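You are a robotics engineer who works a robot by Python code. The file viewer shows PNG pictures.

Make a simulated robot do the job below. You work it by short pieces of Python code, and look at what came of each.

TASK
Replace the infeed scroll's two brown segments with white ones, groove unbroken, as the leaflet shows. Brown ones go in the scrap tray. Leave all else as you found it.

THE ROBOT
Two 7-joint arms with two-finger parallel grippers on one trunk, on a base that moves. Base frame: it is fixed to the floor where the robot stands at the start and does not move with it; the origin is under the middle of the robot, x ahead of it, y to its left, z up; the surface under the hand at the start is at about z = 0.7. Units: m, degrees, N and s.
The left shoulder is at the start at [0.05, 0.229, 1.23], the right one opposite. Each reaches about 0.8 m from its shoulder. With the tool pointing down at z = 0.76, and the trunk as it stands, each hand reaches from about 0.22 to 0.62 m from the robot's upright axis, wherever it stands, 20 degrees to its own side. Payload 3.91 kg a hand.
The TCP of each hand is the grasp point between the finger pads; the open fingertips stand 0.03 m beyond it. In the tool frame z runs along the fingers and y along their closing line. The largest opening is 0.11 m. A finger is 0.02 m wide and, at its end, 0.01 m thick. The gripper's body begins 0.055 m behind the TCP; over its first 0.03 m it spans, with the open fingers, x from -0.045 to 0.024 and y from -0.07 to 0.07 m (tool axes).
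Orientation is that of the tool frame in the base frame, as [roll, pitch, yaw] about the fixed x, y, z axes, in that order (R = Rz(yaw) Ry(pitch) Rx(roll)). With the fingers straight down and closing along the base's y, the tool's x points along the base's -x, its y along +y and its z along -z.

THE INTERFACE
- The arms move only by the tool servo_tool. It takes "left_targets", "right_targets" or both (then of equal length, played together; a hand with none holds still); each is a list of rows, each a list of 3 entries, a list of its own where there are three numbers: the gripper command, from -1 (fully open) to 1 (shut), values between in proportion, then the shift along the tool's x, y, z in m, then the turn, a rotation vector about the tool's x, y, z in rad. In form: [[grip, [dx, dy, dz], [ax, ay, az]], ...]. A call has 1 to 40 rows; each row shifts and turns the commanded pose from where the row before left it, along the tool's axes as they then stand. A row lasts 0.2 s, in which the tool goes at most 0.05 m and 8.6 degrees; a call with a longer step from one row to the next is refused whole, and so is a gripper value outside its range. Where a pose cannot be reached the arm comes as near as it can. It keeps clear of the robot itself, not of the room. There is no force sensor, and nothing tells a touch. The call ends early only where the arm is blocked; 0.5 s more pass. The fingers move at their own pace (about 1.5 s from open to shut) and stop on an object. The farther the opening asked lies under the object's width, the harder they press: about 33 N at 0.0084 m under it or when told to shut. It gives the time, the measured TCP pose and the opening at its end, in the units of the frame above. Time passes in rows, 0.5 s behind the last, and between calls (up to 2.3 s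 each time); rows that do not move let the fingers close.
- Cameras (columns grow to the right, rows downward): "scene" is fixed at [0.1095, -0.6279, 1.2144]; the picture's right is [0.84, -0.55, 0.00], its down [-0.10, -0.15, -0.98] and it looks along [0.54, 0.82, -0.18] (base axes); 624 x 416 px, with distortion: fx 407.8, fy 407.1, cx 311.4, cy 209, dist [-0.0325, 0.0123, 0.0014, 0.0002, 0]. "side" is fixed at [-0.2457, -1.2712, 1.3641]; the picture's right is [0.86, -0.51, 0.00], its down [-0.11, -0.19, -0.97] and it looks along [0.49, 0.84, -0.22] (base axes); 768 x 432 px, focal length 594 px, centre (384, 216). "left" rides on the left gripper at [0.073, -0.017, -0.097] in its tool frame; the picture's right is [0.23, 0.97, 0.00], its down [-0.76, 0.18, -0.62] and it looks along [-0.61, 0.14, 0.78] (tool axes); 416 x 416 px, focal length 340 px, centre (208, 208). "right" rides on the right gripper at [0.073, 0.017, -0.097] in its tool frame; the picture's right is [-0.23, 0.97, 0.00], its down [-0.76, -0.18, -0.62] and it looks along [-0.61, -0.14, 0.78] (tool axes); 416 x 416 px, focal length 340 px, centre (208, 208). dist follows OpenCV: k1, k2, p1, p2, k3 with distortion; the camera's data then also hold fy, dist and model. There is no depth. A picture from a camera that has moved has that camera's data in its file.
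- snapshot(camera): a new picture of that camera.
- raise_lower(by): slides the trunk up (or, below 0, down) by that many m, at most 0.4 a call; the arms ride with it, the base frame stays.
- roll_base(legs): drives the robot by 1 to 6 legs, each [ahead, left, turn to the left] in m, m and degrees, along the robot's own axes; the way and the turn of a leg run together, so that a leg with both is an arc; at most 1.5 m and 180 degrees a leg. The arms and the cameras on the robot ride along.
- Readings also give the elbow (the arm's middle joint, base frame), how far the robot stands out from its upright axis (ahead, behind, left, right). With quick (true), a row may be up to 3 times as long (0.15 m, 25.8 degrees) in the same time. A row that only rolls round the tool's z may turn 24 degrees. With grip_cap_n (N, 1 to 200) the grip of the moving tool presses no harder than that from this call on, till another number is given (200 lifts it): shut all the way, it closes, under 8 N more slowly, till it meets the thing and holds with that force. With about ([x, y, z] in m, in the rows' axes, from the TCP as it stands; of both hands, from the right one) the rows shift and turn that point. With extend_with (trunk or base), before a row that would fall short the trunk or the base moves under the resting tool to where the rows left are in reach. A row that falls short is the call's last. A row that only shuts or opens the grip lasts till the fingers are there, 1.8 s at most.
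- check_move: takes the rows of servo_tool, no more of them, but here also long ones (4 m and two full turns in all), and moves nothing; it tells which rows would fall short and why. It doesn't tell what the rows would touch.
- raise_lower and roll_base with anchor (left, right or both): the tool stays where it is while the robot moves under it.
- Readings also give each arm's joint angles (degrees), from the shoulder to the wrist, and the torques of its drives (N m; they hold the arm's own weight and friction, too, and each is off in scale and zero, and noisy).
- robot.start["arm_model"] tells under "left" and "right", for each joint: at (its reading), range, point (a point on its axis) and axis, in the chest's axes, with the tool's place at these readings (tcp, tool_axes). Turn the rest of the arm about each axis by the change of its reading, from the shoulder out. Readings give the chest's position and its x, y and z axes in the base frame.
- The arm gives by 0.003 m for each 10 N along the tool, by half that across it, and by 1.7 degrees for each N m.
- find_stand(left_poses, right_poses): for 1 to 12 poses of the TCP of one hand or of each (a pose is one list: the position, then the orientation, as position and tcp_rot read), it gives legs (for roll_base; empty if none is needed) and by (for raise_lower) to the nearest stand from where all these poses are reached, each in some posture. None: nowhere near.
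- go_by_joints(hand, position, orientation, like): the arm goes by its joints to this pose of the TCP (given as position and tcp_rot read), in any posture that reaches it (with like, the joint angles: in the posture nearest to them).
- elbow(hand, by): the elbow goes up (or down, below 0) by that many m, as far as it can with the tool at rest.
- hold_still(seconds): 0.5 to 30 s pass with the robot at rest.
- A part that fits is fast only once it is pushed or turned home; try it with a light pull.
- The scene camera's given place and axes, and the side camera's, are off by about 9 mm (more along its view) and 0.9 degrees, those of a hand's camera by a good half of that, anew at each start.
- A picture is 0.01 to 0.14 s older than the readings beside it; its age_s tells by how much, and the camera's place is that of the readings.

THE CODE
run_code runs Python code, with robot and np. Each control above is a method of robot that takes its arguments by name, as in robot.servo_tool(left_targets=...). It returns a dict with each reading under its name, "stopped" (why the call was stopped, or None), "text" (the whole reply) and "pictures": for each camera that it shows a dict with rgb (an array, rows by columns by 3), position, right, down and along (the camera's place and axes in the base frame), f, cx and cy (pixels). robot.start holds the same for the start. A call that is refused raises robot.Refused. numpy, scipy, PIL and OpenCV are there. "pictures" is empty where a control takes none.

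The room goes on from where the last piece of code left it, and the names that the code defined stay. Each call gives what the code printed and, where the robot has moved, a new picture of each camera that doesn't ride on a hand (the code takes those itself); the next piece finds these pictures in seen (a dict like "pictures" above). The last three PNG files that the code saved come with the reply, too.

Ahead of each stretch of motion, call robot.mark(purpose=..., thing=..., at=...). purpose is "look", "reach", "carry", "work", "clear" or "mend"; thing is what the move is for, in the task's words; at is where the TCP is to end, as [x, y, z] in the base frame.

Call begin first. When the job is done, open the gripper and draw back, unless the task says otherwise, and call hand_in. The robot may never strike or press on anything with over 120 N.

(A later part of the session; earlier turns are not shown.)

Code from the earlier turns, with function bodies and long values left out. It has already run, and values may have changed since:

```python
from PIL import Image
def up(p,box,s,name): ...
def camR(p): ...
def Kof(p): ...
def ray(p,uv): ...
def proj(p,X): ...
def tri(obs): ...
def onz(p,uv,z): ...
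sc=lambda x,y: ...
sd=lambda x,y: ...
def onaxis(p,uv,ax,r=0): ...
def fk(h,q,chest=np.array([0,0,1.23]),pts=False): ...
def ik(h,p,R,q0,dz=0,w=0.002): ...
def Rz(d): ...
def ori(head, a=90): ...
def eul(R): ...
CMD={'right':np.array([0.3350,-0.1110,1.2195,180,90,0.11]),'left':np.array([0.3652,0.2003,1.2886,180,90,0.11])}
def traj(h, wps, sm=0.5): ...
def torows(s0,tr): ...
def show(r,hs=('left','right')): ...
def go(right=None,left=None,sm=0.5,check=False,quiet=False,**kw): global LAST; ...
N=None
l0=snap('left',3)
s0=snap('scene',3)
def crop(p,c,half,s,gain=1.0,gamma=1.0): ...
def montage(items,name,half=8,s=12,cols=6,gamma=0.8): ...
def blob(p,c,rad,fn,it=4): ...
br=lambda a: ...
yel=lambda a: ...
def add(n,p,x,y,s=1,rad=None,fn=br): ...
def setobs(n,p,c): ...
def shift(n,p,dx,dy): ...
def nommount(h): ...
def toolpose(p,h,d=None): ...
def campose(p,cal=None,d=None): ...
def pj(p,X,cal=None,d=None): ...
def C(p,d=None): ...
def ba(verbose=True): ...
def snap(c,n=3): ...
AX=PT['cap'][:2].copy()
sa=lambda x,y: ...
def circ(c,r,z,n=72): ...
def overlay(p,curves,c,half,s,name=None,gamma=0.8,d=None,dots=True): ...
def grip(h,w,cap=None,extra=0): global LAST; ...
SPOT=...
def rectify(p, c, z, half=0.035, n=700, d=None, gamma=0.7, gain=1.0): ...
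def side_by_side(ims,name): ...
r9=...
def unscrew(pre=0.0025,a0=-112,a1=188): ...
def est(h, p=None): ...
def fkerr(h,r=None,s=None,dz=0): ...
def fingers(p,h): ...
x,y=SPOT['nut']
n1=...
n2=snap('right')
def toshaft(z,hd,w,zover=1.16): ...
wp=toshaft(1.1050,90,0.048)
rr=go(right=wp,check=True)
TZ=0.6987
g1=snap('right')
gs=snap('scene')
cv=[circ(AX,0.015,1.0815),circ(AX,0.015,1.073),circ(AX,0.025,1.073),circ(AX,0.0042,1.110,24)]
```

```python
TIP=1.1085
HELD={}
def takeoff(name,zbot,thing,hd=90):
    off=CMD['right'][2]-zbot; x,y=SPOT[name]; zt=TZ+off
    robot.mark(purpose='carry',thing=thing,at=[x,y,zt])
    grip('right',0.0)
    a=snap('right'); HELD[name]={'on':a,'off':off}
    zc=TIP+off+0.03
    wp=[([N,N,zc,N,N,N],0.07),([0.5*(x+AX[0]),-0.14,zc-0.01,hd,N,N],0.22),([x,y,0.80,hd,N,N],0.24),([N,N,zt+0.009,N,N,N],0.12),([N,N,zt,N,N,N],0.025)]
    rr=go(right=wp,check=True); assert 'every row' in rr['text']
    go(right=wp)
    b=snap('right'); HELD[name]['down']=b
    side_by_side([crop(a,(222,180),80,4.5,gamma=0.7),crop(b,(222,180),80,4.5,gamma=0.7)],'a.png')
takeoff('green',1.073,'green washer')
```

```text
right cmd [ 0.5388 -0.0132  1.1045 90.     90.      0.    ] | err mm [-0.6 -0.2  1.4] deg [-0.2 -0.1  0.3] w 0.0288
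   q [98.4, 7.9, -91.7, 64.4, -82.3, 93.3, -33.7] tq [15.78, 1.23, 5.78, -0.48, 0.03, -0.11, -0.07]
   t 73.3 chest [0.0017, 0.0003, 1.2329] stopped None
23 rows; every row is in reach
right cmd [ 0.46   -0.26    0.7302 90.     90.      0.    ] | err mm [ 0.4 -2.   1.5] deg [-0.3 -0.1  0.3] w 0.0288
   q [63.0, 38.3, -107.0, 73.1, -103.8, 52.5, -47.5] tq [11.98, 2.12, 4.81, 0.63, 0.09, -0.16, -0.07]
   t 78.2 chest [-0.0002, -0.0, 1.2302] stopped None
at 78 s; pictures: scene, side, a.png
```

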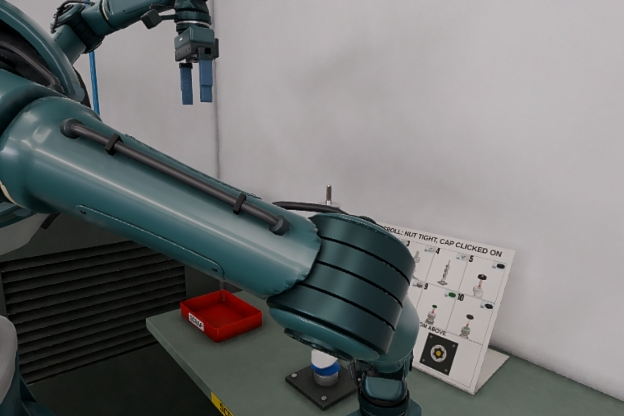

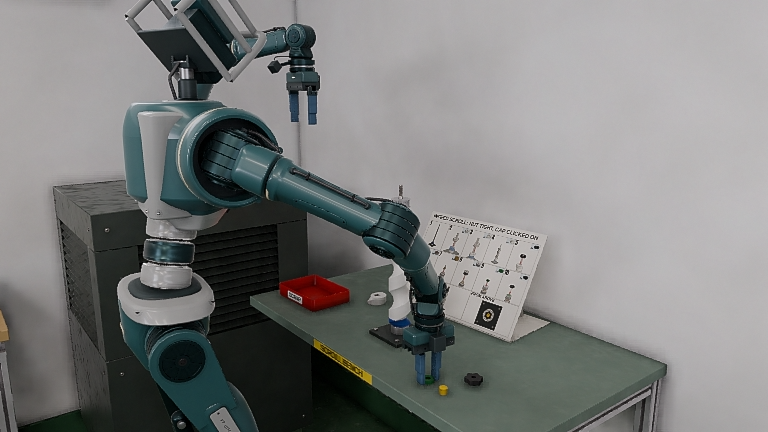

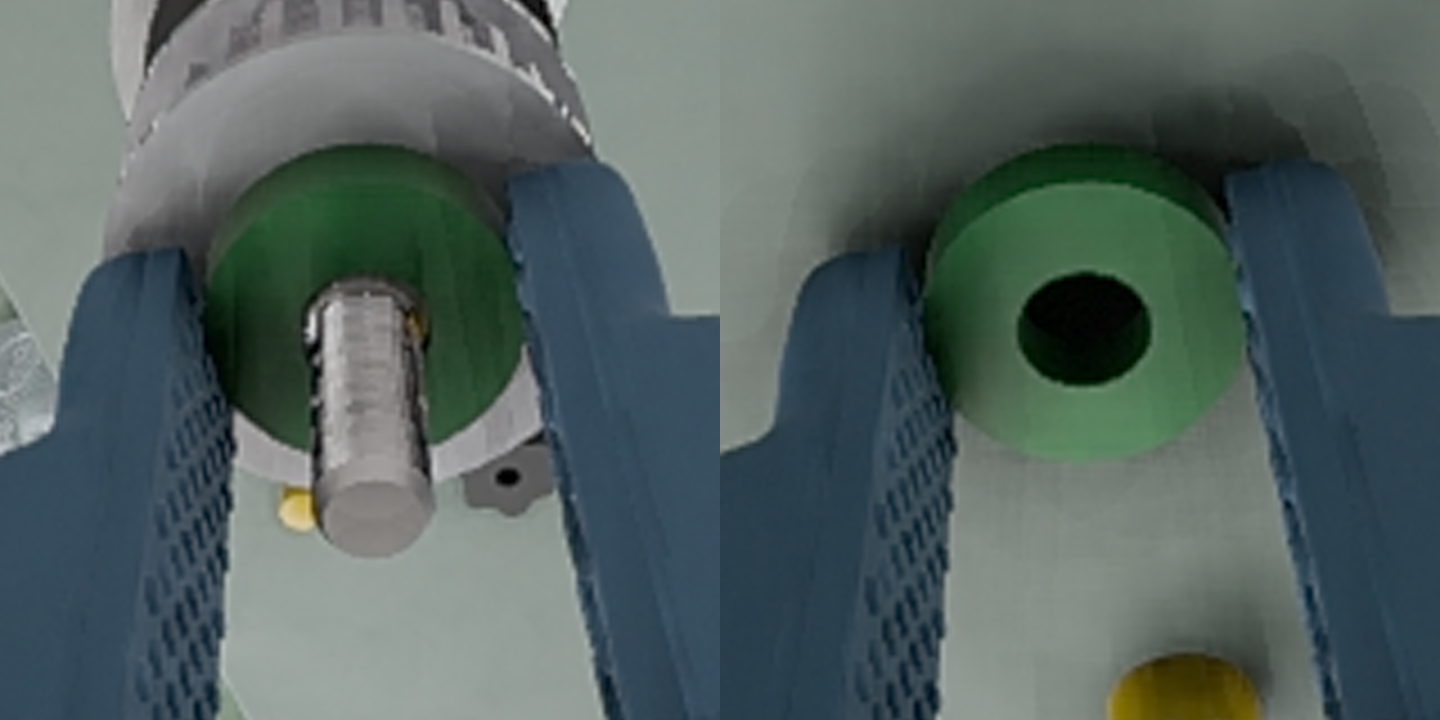

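```python
def letgo(name,thing,w):
    robot.mark(purpose='clear',thing=thing,at=[float(v) for v in CMD['right'][:3]])
    grip('right',w); HELD[name]['free']=snap('right')
letgo('green','green washer',0.046)
robot.mark(purpose='reach',thing='pulley',at=[AX[0],AX[1],1.0815])
r=go(right=toshaft(1.0815,90,0.070))
g1=snap('right'); gs=snap('scene')
cv=[circ(AX,0.025,1.073),circ(AX,0.025,1.051),circ(AX,0.006,1.081,24),circ(AX,0.004,TIP,24)]
side_by_side([overlay(g1,cv,(218,205),90,4),overlay(gs,fingers(gs,'right')+cv,(329,205),30,12)],'a.png')
side_by_side([crop(HELD['green'][k],(222,170),50,7,gamma=0.7) for k in('down','free')],'b.png')
```

```text
right cmd [ 0.46   -0.26    0.7302 90.     90.      0.046 ] | err mm [ 0.3 -1.9  1.5] deg [-0.2 -0.1  0.3] w 0.0457
   q [63.0, 38.3, -107.0, 73.1, -103.8, 52.5, -47.5] tq [12.12, 2.41, 4.65, 0.69, 0.02, -0.08, -0.06]
   t 78.7 chest [-0.0002, -0.0, 1.2302] stopped None
right cmd [ 0.5388 -0.0132  1.0815 90.     90.      0.07  ] | err mm [-0.6 -1.6  0.7] deg [-0.  -0.   0.4] w 0.0699
   q [96.0, 8.5, -92.3, 65.3, -84.0, 91.1, -33.5] tq [15.33, 1.46, 5.45, -0.15, -0.01, -0.15, -0.09]
   t 83.4 chest [0.0002, 0.0009, 1.2319] stopped None
at 83 s; pictures: scene, side, a.png, b.png
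```

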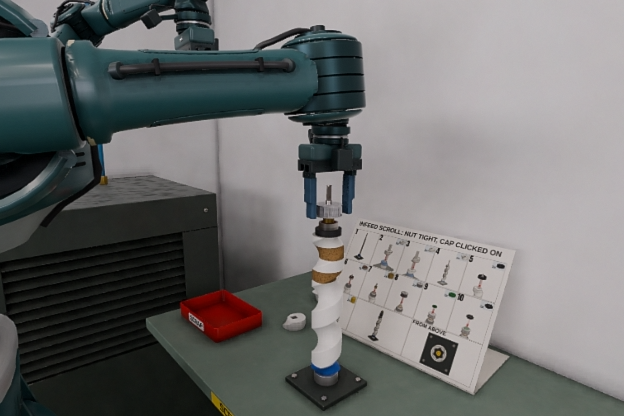

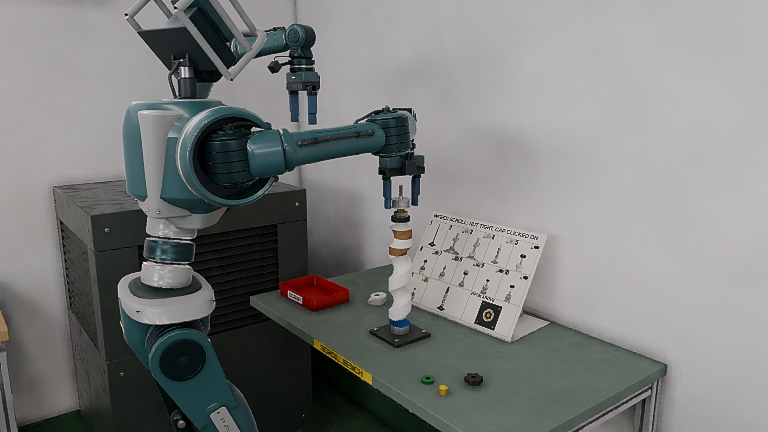

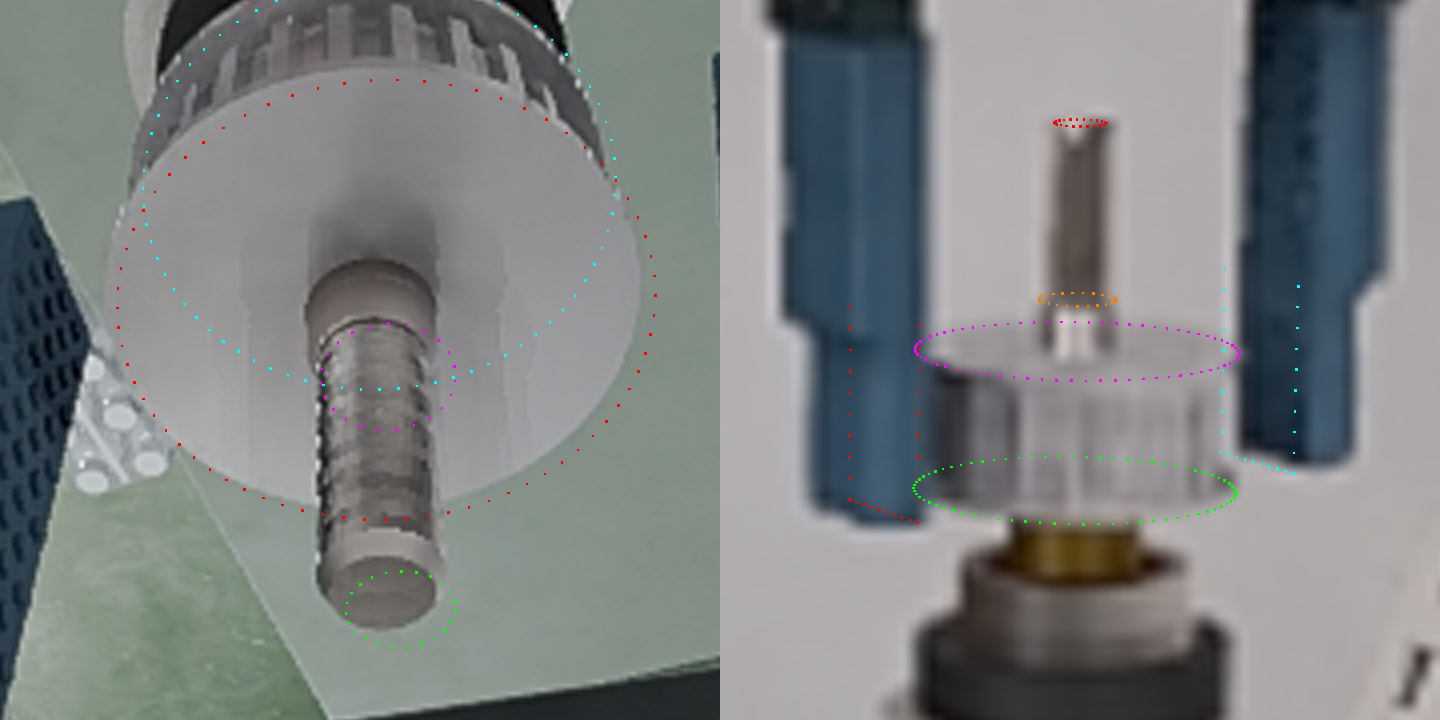

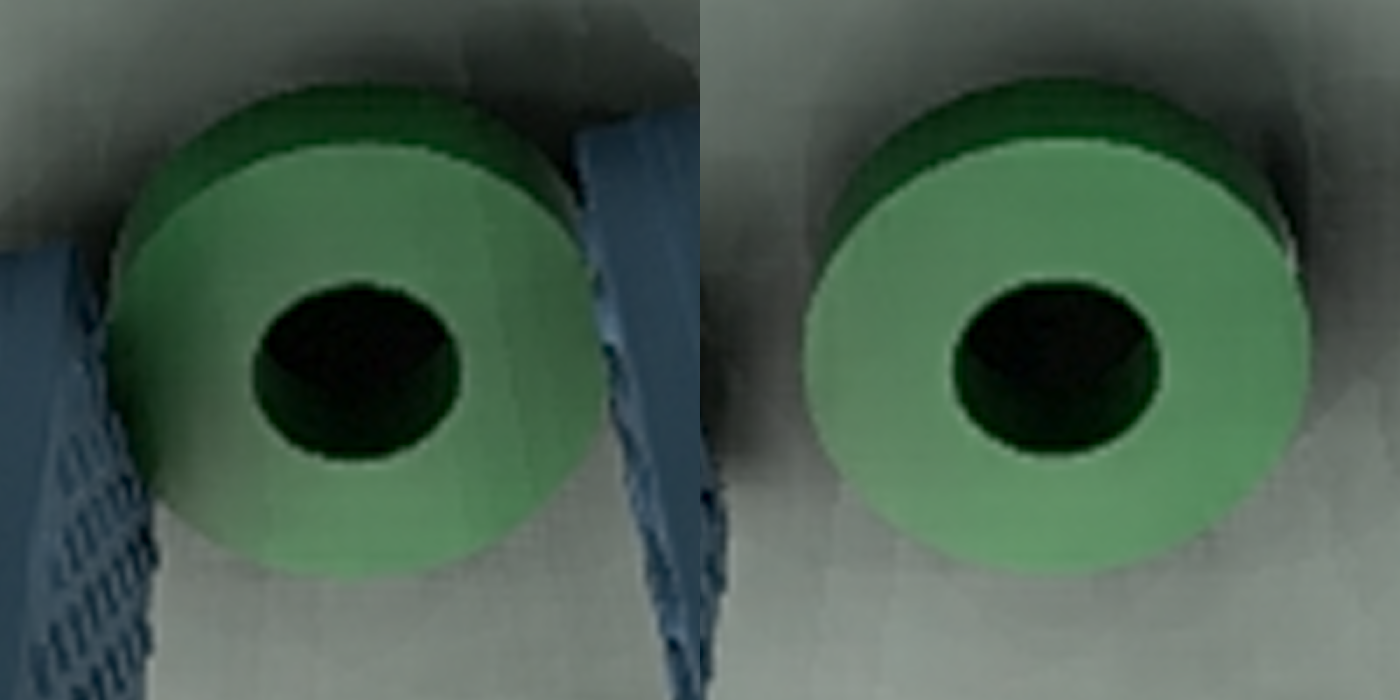

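```python
takeoff('pulley',1.0505,'pulley')
```

```text
right cmd [ 0.5388 -0.0132  1.0815 90.     90.      0.    ] | err mm [-1.  -1.8  0.7] deg [ 0.2  0.1 -0.1] w 0.049
   q [96.0, 8.5, -92.3, 65.3, -83.8, 91.2, -33.2] tq [16.03, 1.73, 5.52, -1.26, -0.47, -0.2, -0.03]
   t 84.5 chest [-0.0001, 0.001, 1.2319] stopped None
24 rows; every row is in reach
right cmd [ 0.545  -0.255   0.7297 90.     90.      0.    ] | err mm [ 0.5 -0.6  0.6] deg [ 0.2  0.1 -0.1] w 0.049
   q [60.9, 22.1, -99.1, 39.9, -92.9, 56.7, -69.0] tq [15.83, 2.42, 3.18, 0.43, -0.04, -0.03, 0.0]
   t 89.8 chest [0.0003, 0.0009, 1.2317] stopped None
at 90 s; pictures: scene, side, a.png
```

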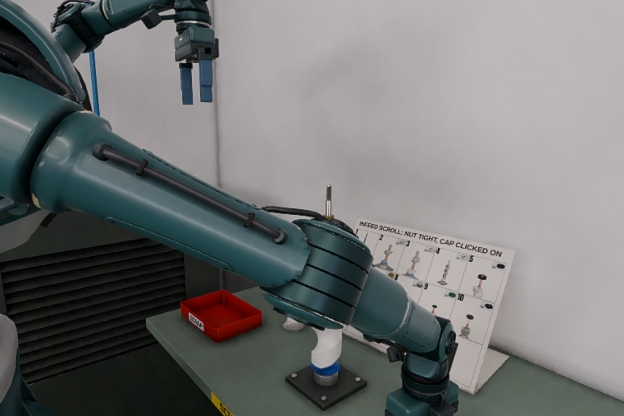

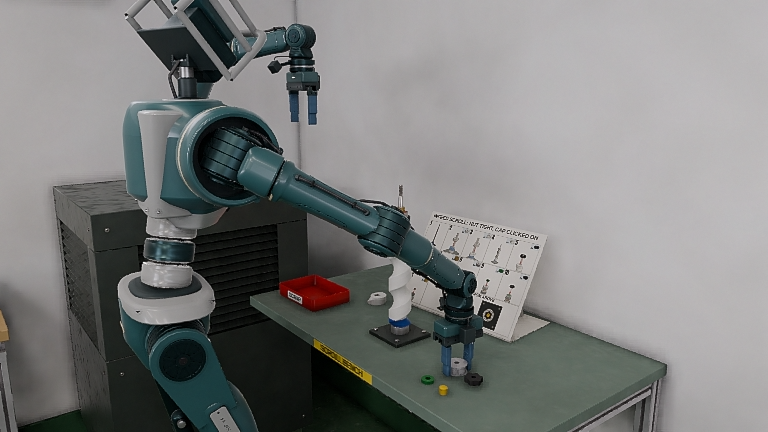

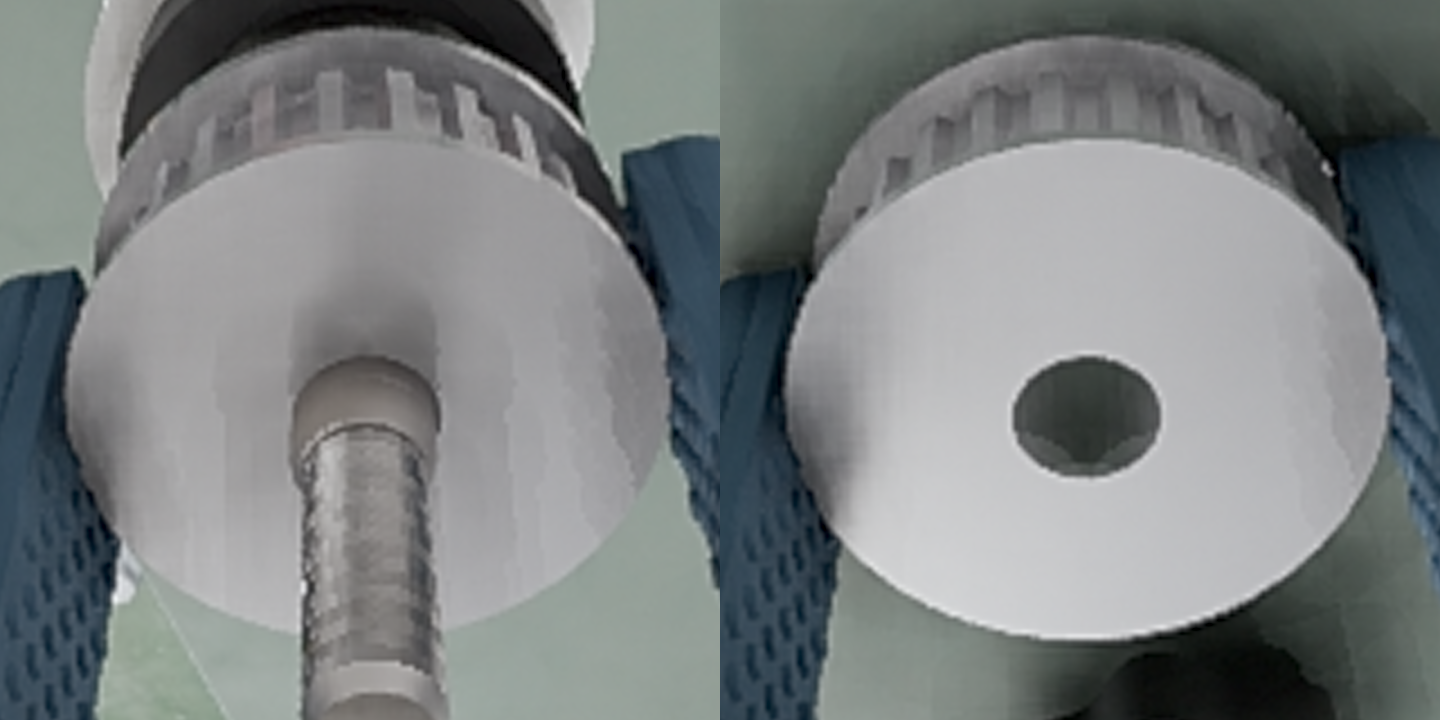

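```python
letgo('pulley','pulley',0.066)
robot.mark(purpose='reach',thing='brass spacer',at=[AX[0],AX[1],1.0705])
r=go(right=toshaft(1.0705,90,0.040))
g1=snap('right'); gs=snap('scene')
cv=[circ(AX,0.010,1.051),circ(AX,0.018,1.039),circ(AX,0.025,1.028),circ(AX,0.004,TIP,24)]
side_by_side([overlay(g1,cv,(218,205),90,4),overlay(gs,fingers(gs,'right')+cv,(329,208),30,12)],'a.png')
side_by_side([crop(HELD['pulley'][k],(222,175),80,4.5,gamma=0.7) for k in('down','free')],'b.png')
```

```text
right cmd [ 0.545  -0.255   0.7297 90.     90.      0.066 ] | err mm [ 0.5 -0.7  1.1] deg [ 0.2  0.1 -0.1] w 0.0659
   q [61.0, 22.2, -99.1, 40.1, -92.9, 56.7, -69.0] tq [15.25, 2.04, 3.64, 0.47, 0.04, -0.08, -0.04]
   t 90.3 chest [0.0002, 0.0009, 1.2318] stopped None
right cmd [ 0.5388 -0.0132  1.0705 90.     90.      0.04  ] | err mm [ 0.7 -1.1  1.5] deg [-0.  -0.1 -0.2] w 0.0405
   q [96.4, 8.4, -94.1, 65.5, -83.0, 89.7, -33.1] tq [15.76, 1.46, 5.62, -0.25, 0.0, -0.12, 0.01]
   t 94.8 chest [0.0004, 0.0001, 1.2261] stopped None
at 95 s; pictures: scene, side, a.png, b.png
```

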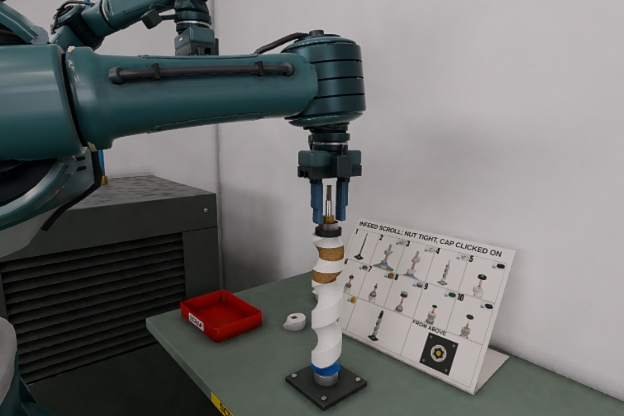

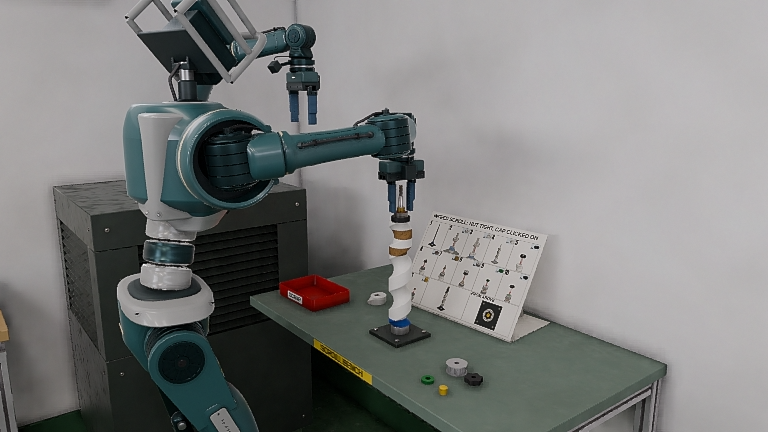

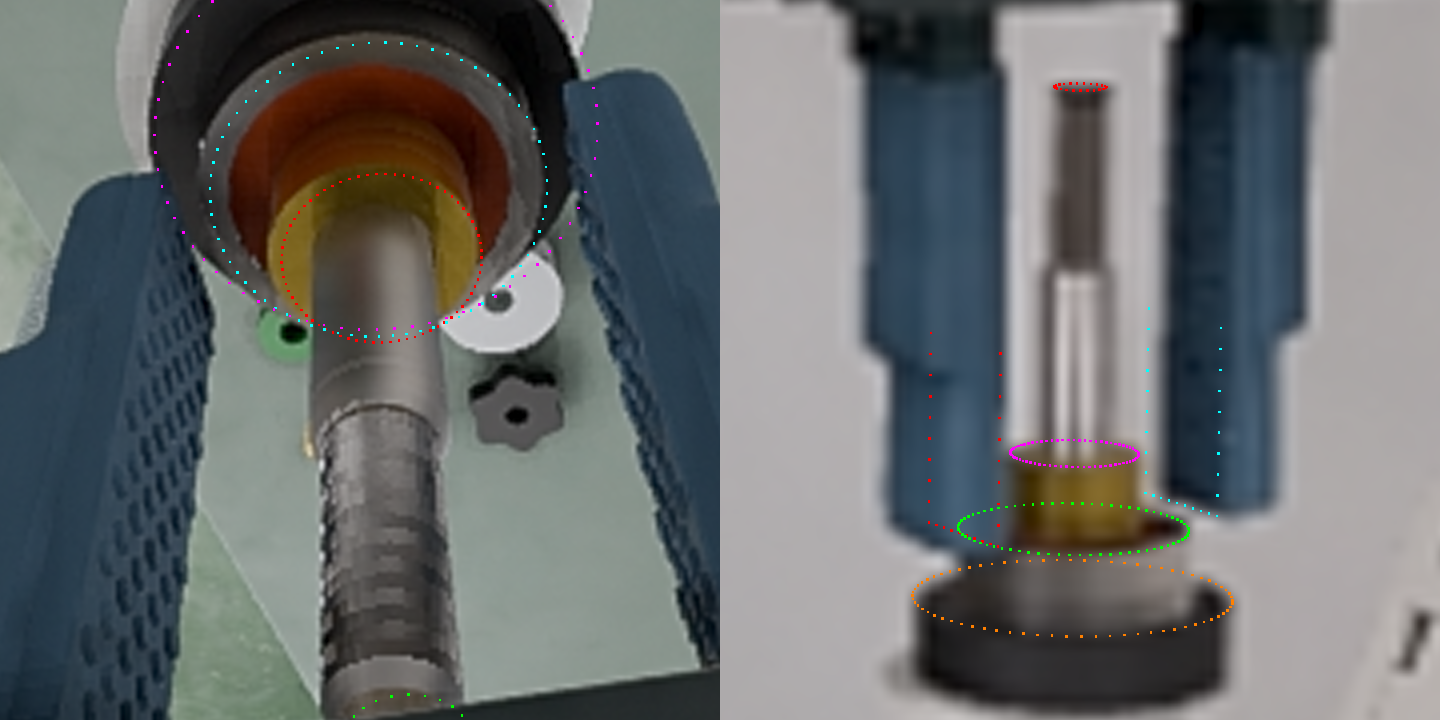

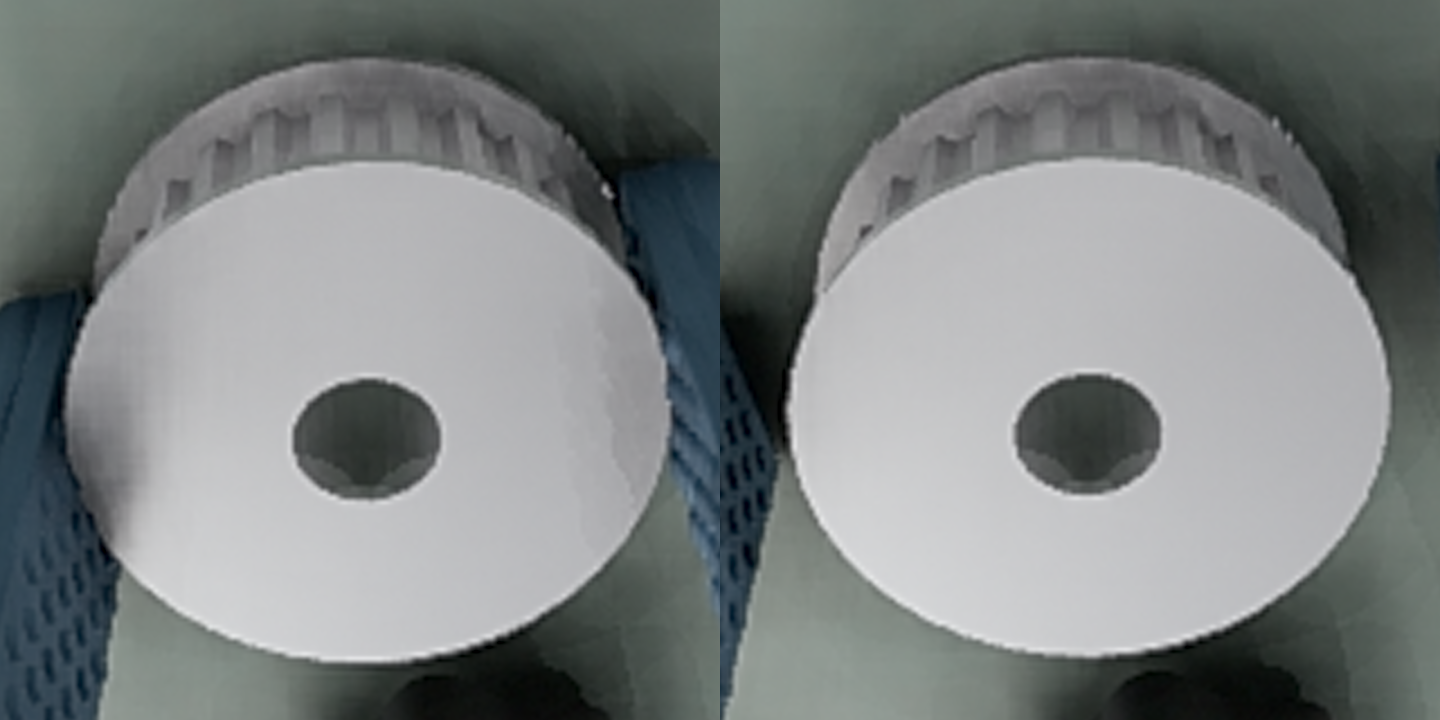

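```python
takeoff('brass',1.039,'brass spacer')
```

```text
right cmd [ 0.5388 -0.0132  1.0705 90.     90.      0.    ] | err mm [ 0.3 -1.2  1.5] deg [-0.  -0.  -0.2] w 0.0197
   q [96.4, 8.4, -94.1, 65.5, -82.9, 89.7, -33.1] tq [15.62, 1.0, 5.97, -1.09, -0.19, -0.23, -0.05]
   t 95.6 chest [0.0002, 0.0001, 1.2261] stopped None
25 rows; every row is in reach
right cmd [ 0.46   -0.2     0.7302 90.     90.      0.    ] | err mm [ 0.8 -0.6  1.8] deg [ 0.1 -0.1 -0.2] w 0.0197
   q [63.4, 31.2, -108.0, 72.8, -105.7, 53.9, -39.5] tq [12.68, 1.22, 4.76, 0.92, -0.06, -0.08, -0.01]
   t 101.0 chest [-0.0, 0.0008, 1.2321] stopped None
at 101 s; pictures: scene, side, a.png
```

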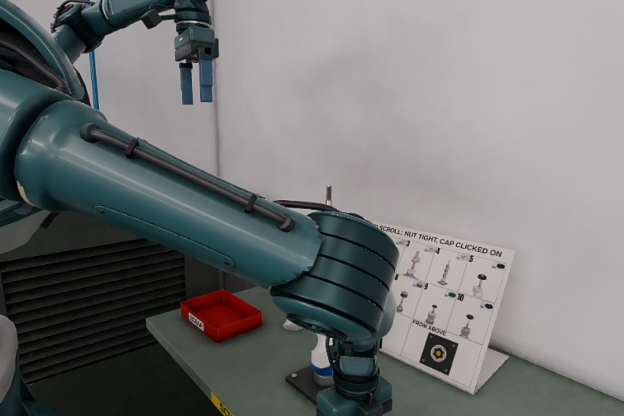

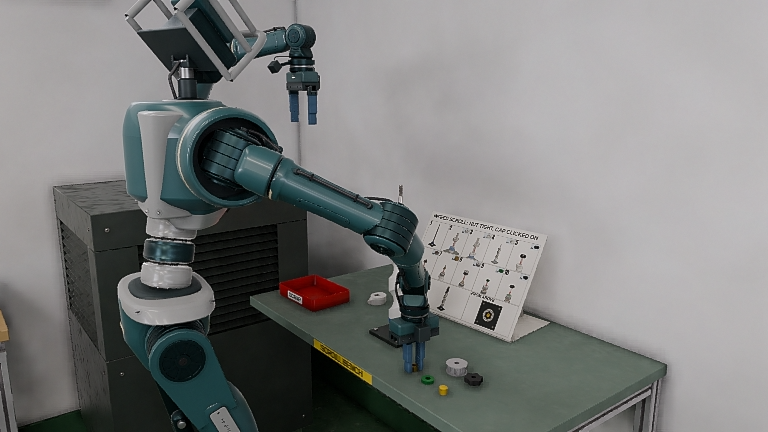

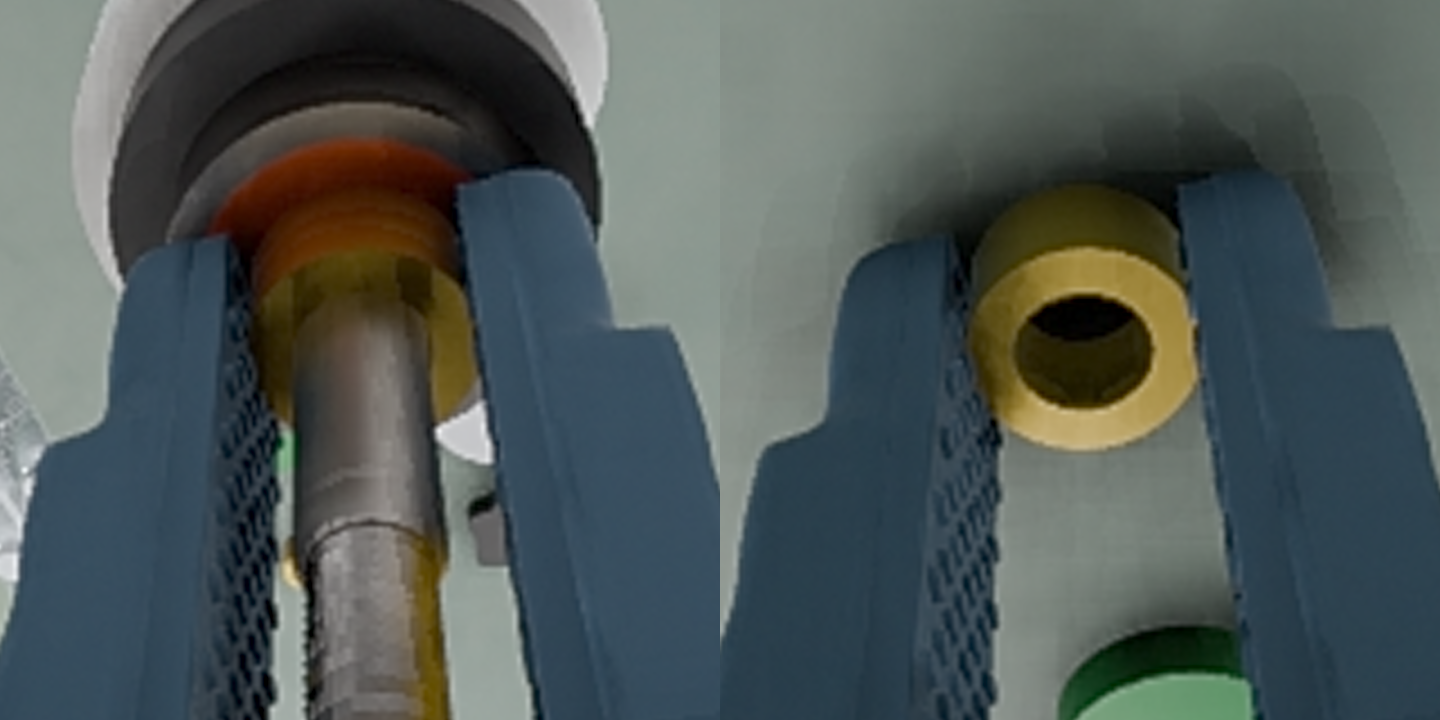

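```python
letgo('brass','brass spacer',0.038)
AXR=AX+np.array([-0.0008,0.0006])
def toshaft(z,hd,w,zover=1.16):
    return [([N,N,0.80,N,N,w],0.15),([0.52,-0.15,1.145,hd,N,w],0.24),([AXR[0],AXR[1],zover,N,N,N],0.22),([N,N,zover-0.012,N,N,N],0.05),([N,N,z+0.012,N,N,N],0.1),([N,N,z,N,N,N],0.04)]
robot.mark(purpose='reach',thing='bearing',at=[AXR[0],AXR[1],1.0605])
r=go(right=toshaft(1.0605,90,0.054))
g1=snap('right'); gs=snap('scene')
cv=[circ(AX,0.018,1.039),circ(AX,0.018,1.028),circ(AX,0.025,1.028),circ(AX,0.004,TIP,24)]
side_by_side([overlay(g1,cv,(218,195),90,4),overlay(gs,fingers(gs,'right')+cv,(329,208),36,10)],'a.png')
side_by_side([crop(HELD['brass'][k],(222,175),50,7,gamma=0.7) for k in('down','free')],'b.png')
```

```text
right cmd [ 0.46   -0.2     0.7302 90.     90.      0.038 ] | err mm [-1.  -2.4  1.4] deg [ 0.1 -0.1 -0.2] w 0.0376
   q [63.4, 31.4, -108.0, 72.9, -105.8, 53.9, -39.4] tq [12.84, 2.35, 4.96, 0.77, 0.02, -0.06, -0.02]
   t 101.8 chest [-0.0, 0.0008, 1.2321] stopped None
right cmd [ 0.538  -0.0126  1.0605 90.     90.      0.054 ] | err mm [ 0.5 -1.6  3. ] deg [ 0.   0.1 -0.1] w 0.0536
   q [94.9, 8.5, -94.1, 65.9, -84.2, 89.0, -32.9] tq [15.55, 1.24, 5.73, -0.5, 0.0, -0.14, 0.0]
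   t 106.4 chest [-0.0, 0.0008, 1.2325] stopped None
at 106 s; pictures: scene, side, a.png, b.png
```

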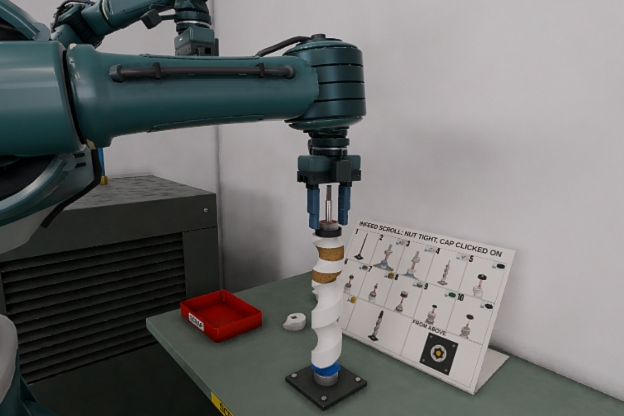

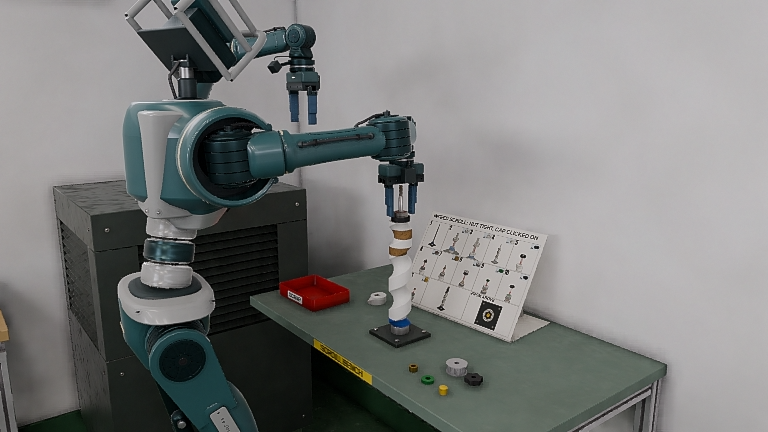

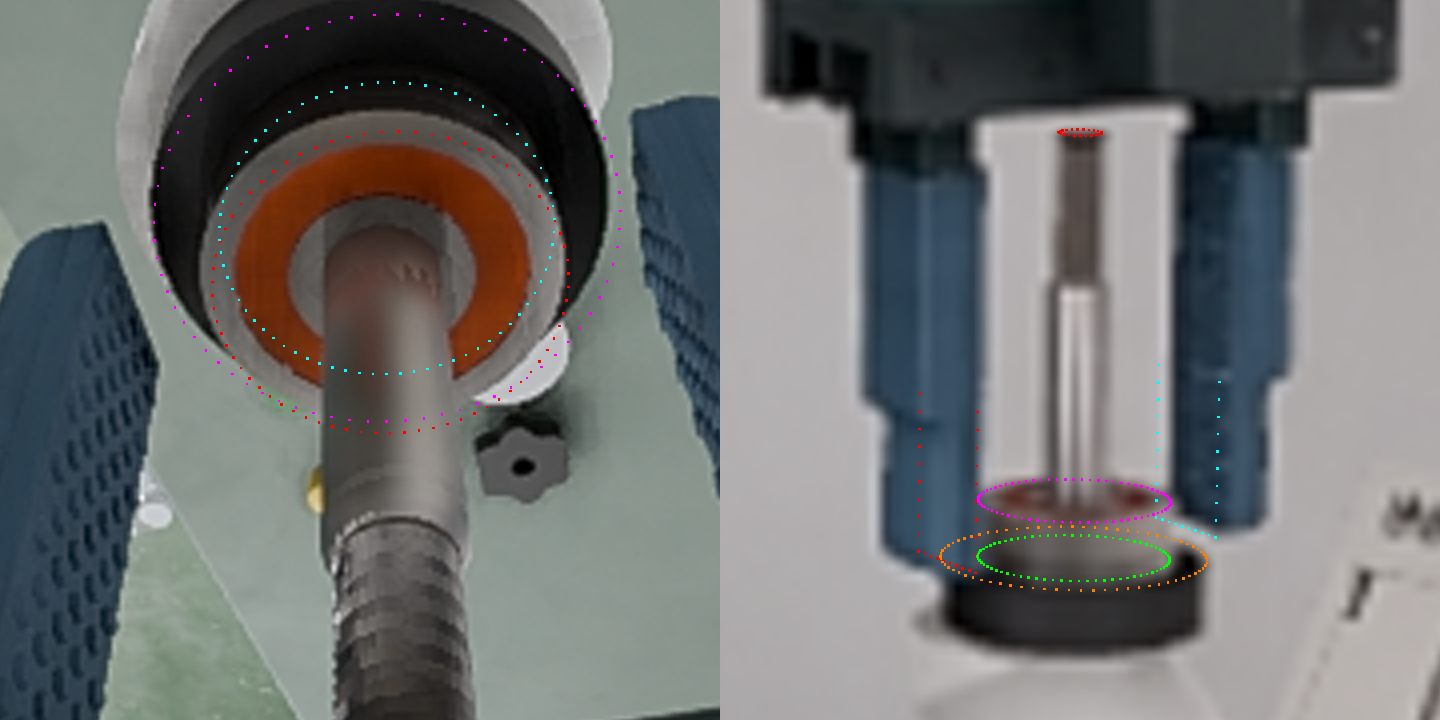

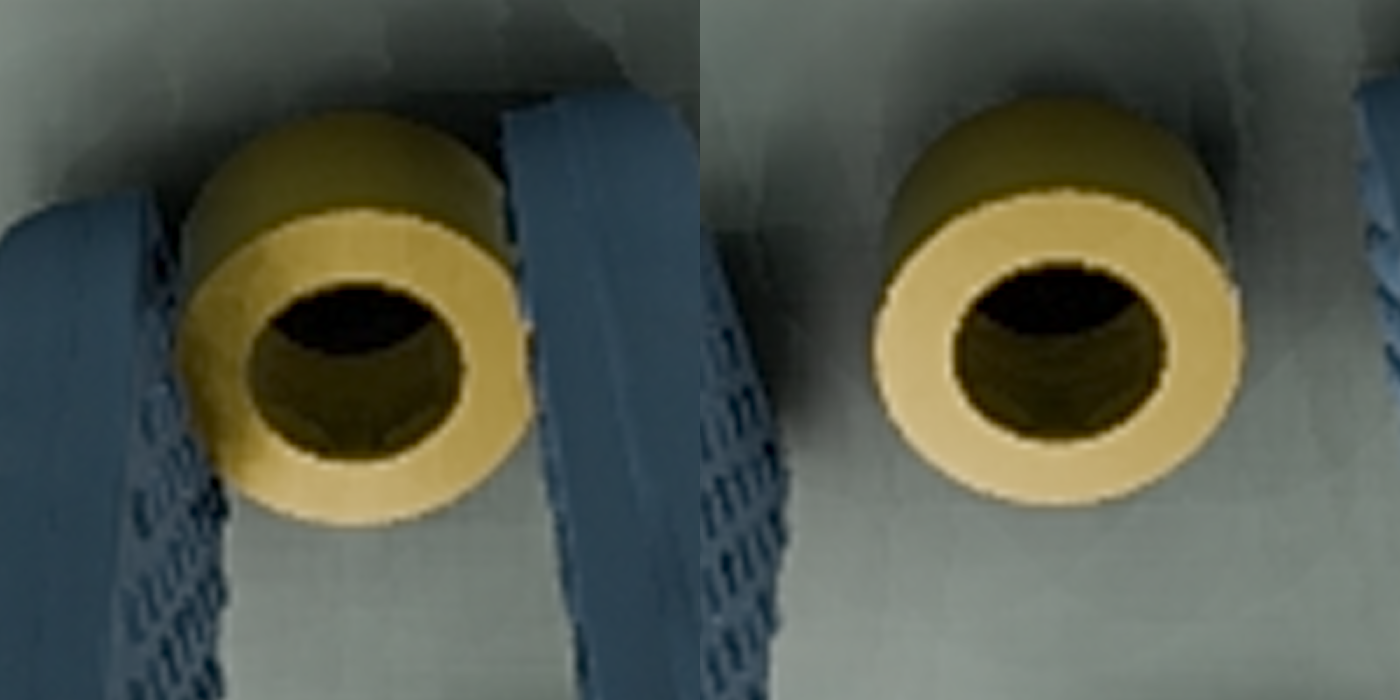

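```python
CMD['right'][:3]+=np.array([0.0008,-0.0015,0.0012]); AXR=AX.copy()
takeoff('bearing',1.0285,'bearing')
```

```text
right cmd [ 0.5388 -0.0141  1.0617 90.     90.      0.    ] | err mm [-0.2 -0.2  2. ] deg [ 0.   0.1 -0.1] w 0.0354
   q [94.9, 8.5, -94.1, 65.9, -84.2, 88.9, -32.9] tq [15.64, 0.74, 5.7, -0.55, 0.07, -0.02, -0.1]
   t 107.2 chest [-0.0, 0.0008, 1.2325] stopped None
26 rows; every row is in reach
right cmd [ 0.545  -0.19    0.7319 90.     90.      0.    ] | err mm [0.6 0.5 1.5] deg [ 0.   0.1 -0.1] w 0.0354
   q [62.2, 16.5, -100.9, 42.2, -95.4, 58.0, -60.1] tq [13.9, 0.93, 2.83, 0.88, 0.09, -0.1, 0.0]
   t 112.6 chest [-0.0002, 0.0002, 1.2295] stopped None
at 113 s; pictures: scene, side, a.png
```

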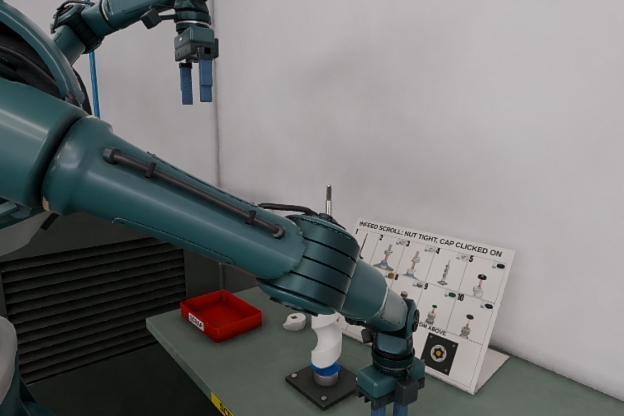

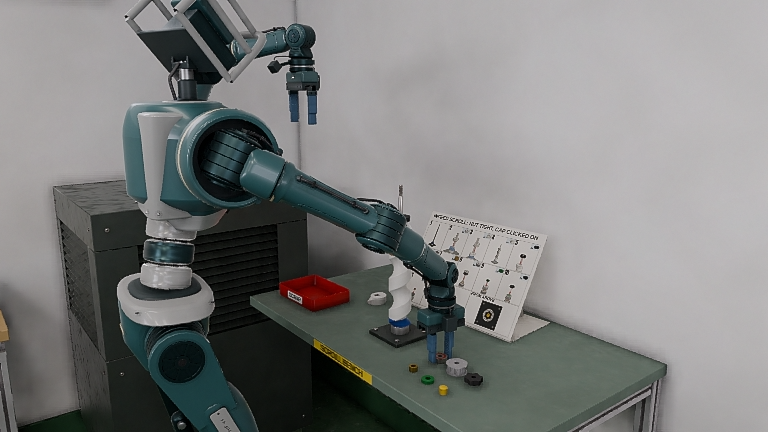

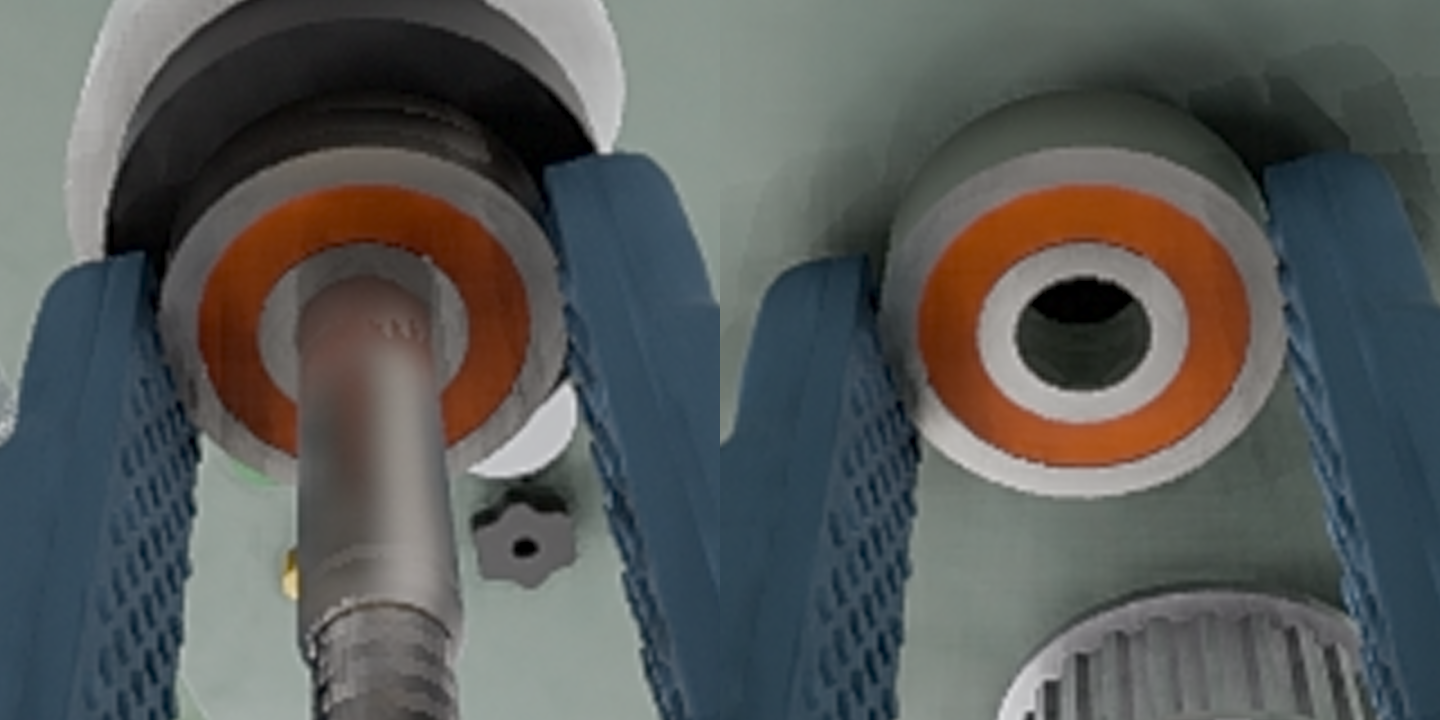

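```python
letgo('bearing','bearing',0.054)
SEG=dict(R=0.030,root=0.0165,half=112.,H=0.0225)
def prof(phi,S=None):
    # phi: degrees from the crest's middle
    S=S or SEG; a=np.abs((np.asarray(phi,float)%360)-180)/S['half']
    dep=S['R']-S['root']; w=S['half']/90*S['H']; rho=(w*w+dep*dep)/(2*dep)
    s=np.minimum(a,1)*w
    return np.where(a<1,S['root']+rho-np.sqrt(np.maximum(rho*rho-s*s,0)),S['R'])
def section(c,z,crest,n=90,S=None):
    t=np.arange(n)*360/n; r=prof(t,S); a=np.radians(t+crest)
    return np.c_[c[0]+r*np.cos(a),c[1]+r*np.sin(a),np.full(n,z)]
def square(c,z,ang,a=0.013,n=8):
    cs=[np.array([np.cos(np.radians(ang+45+90*k)),np.sin(np.radians(ang+45+90*k))])*a/np.sqrt(2) for k in range(5)]
    xy=np.vstack([np.linspace(p,q,n,endpoint=False) for p,q in zip(cs[:-1],cs[1:])])+np.array(c[:2])
    return np.c_[xy,np.full(len(xy),z)]
ZT=1.016; CT=130.
cv=[section(AX,ZT-k*SEG['H'],CT-90*k,60) for k in range(13)]
side_by_side([overlay(s0,cv,(327,265),42,9),overlay(s0,cv,(327,340),42,9)],'a.png')
SP1=tri([(C(l0),(165+263/8,95+265/8)),(C(r9),(519/2,336/2))]); SP2=tri([(C(l0),(165+466/8,95+787/8)),(C(r9),(438/2,471/2))]); print(SP1,SP2)
z=TZ+0.0225
c1=onz(C(l0),(165+263/8,95+265/8),z);c2=onz(C(l0),(165+466/8,95+787/8),z); print(c1,c2)
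im=Image.new('RGB',(1000,1000))
for i,c in enumerate((c1,c2)):
    for j,p in enumerate((l0,r9)): im.paste(rectify(p,c,z,0.05,500,gamma=1.3),(500*i,500*j))
im.save('b.png')
```

```text
right cmd [ 0.545  -0.19    0.7319 90.     90.      0.054 ] | err mm [-0.5  0.9  0.4] deg [ 0.   0.1 -0.1] w 0.0538
   q [62.1, 16.4, -100.9, 42.1, -95.4, 57.9, -60.1] tq [14.89, 1.15, 3.51, 0.66, -0.02, -0.09, -0.02]
   t 113.4 chest [0.0001, 0.0001, 1.2294] stopped None
(array([0.6106, 0.238 , 0.721 ]), [array([0.1733, 0.7259]), array([ 0.3647, -0.7712])]) (array([0.7657, 0.335 , 0.719 ]), [array([0.0688, 0.5882]), array([ 0.2953, -0.6098])])
[0.609  0.2373 0.7212] [0.7624 0.3339 0.7212]
at 113 s; pictures: scene, side, a.png, b.png
```

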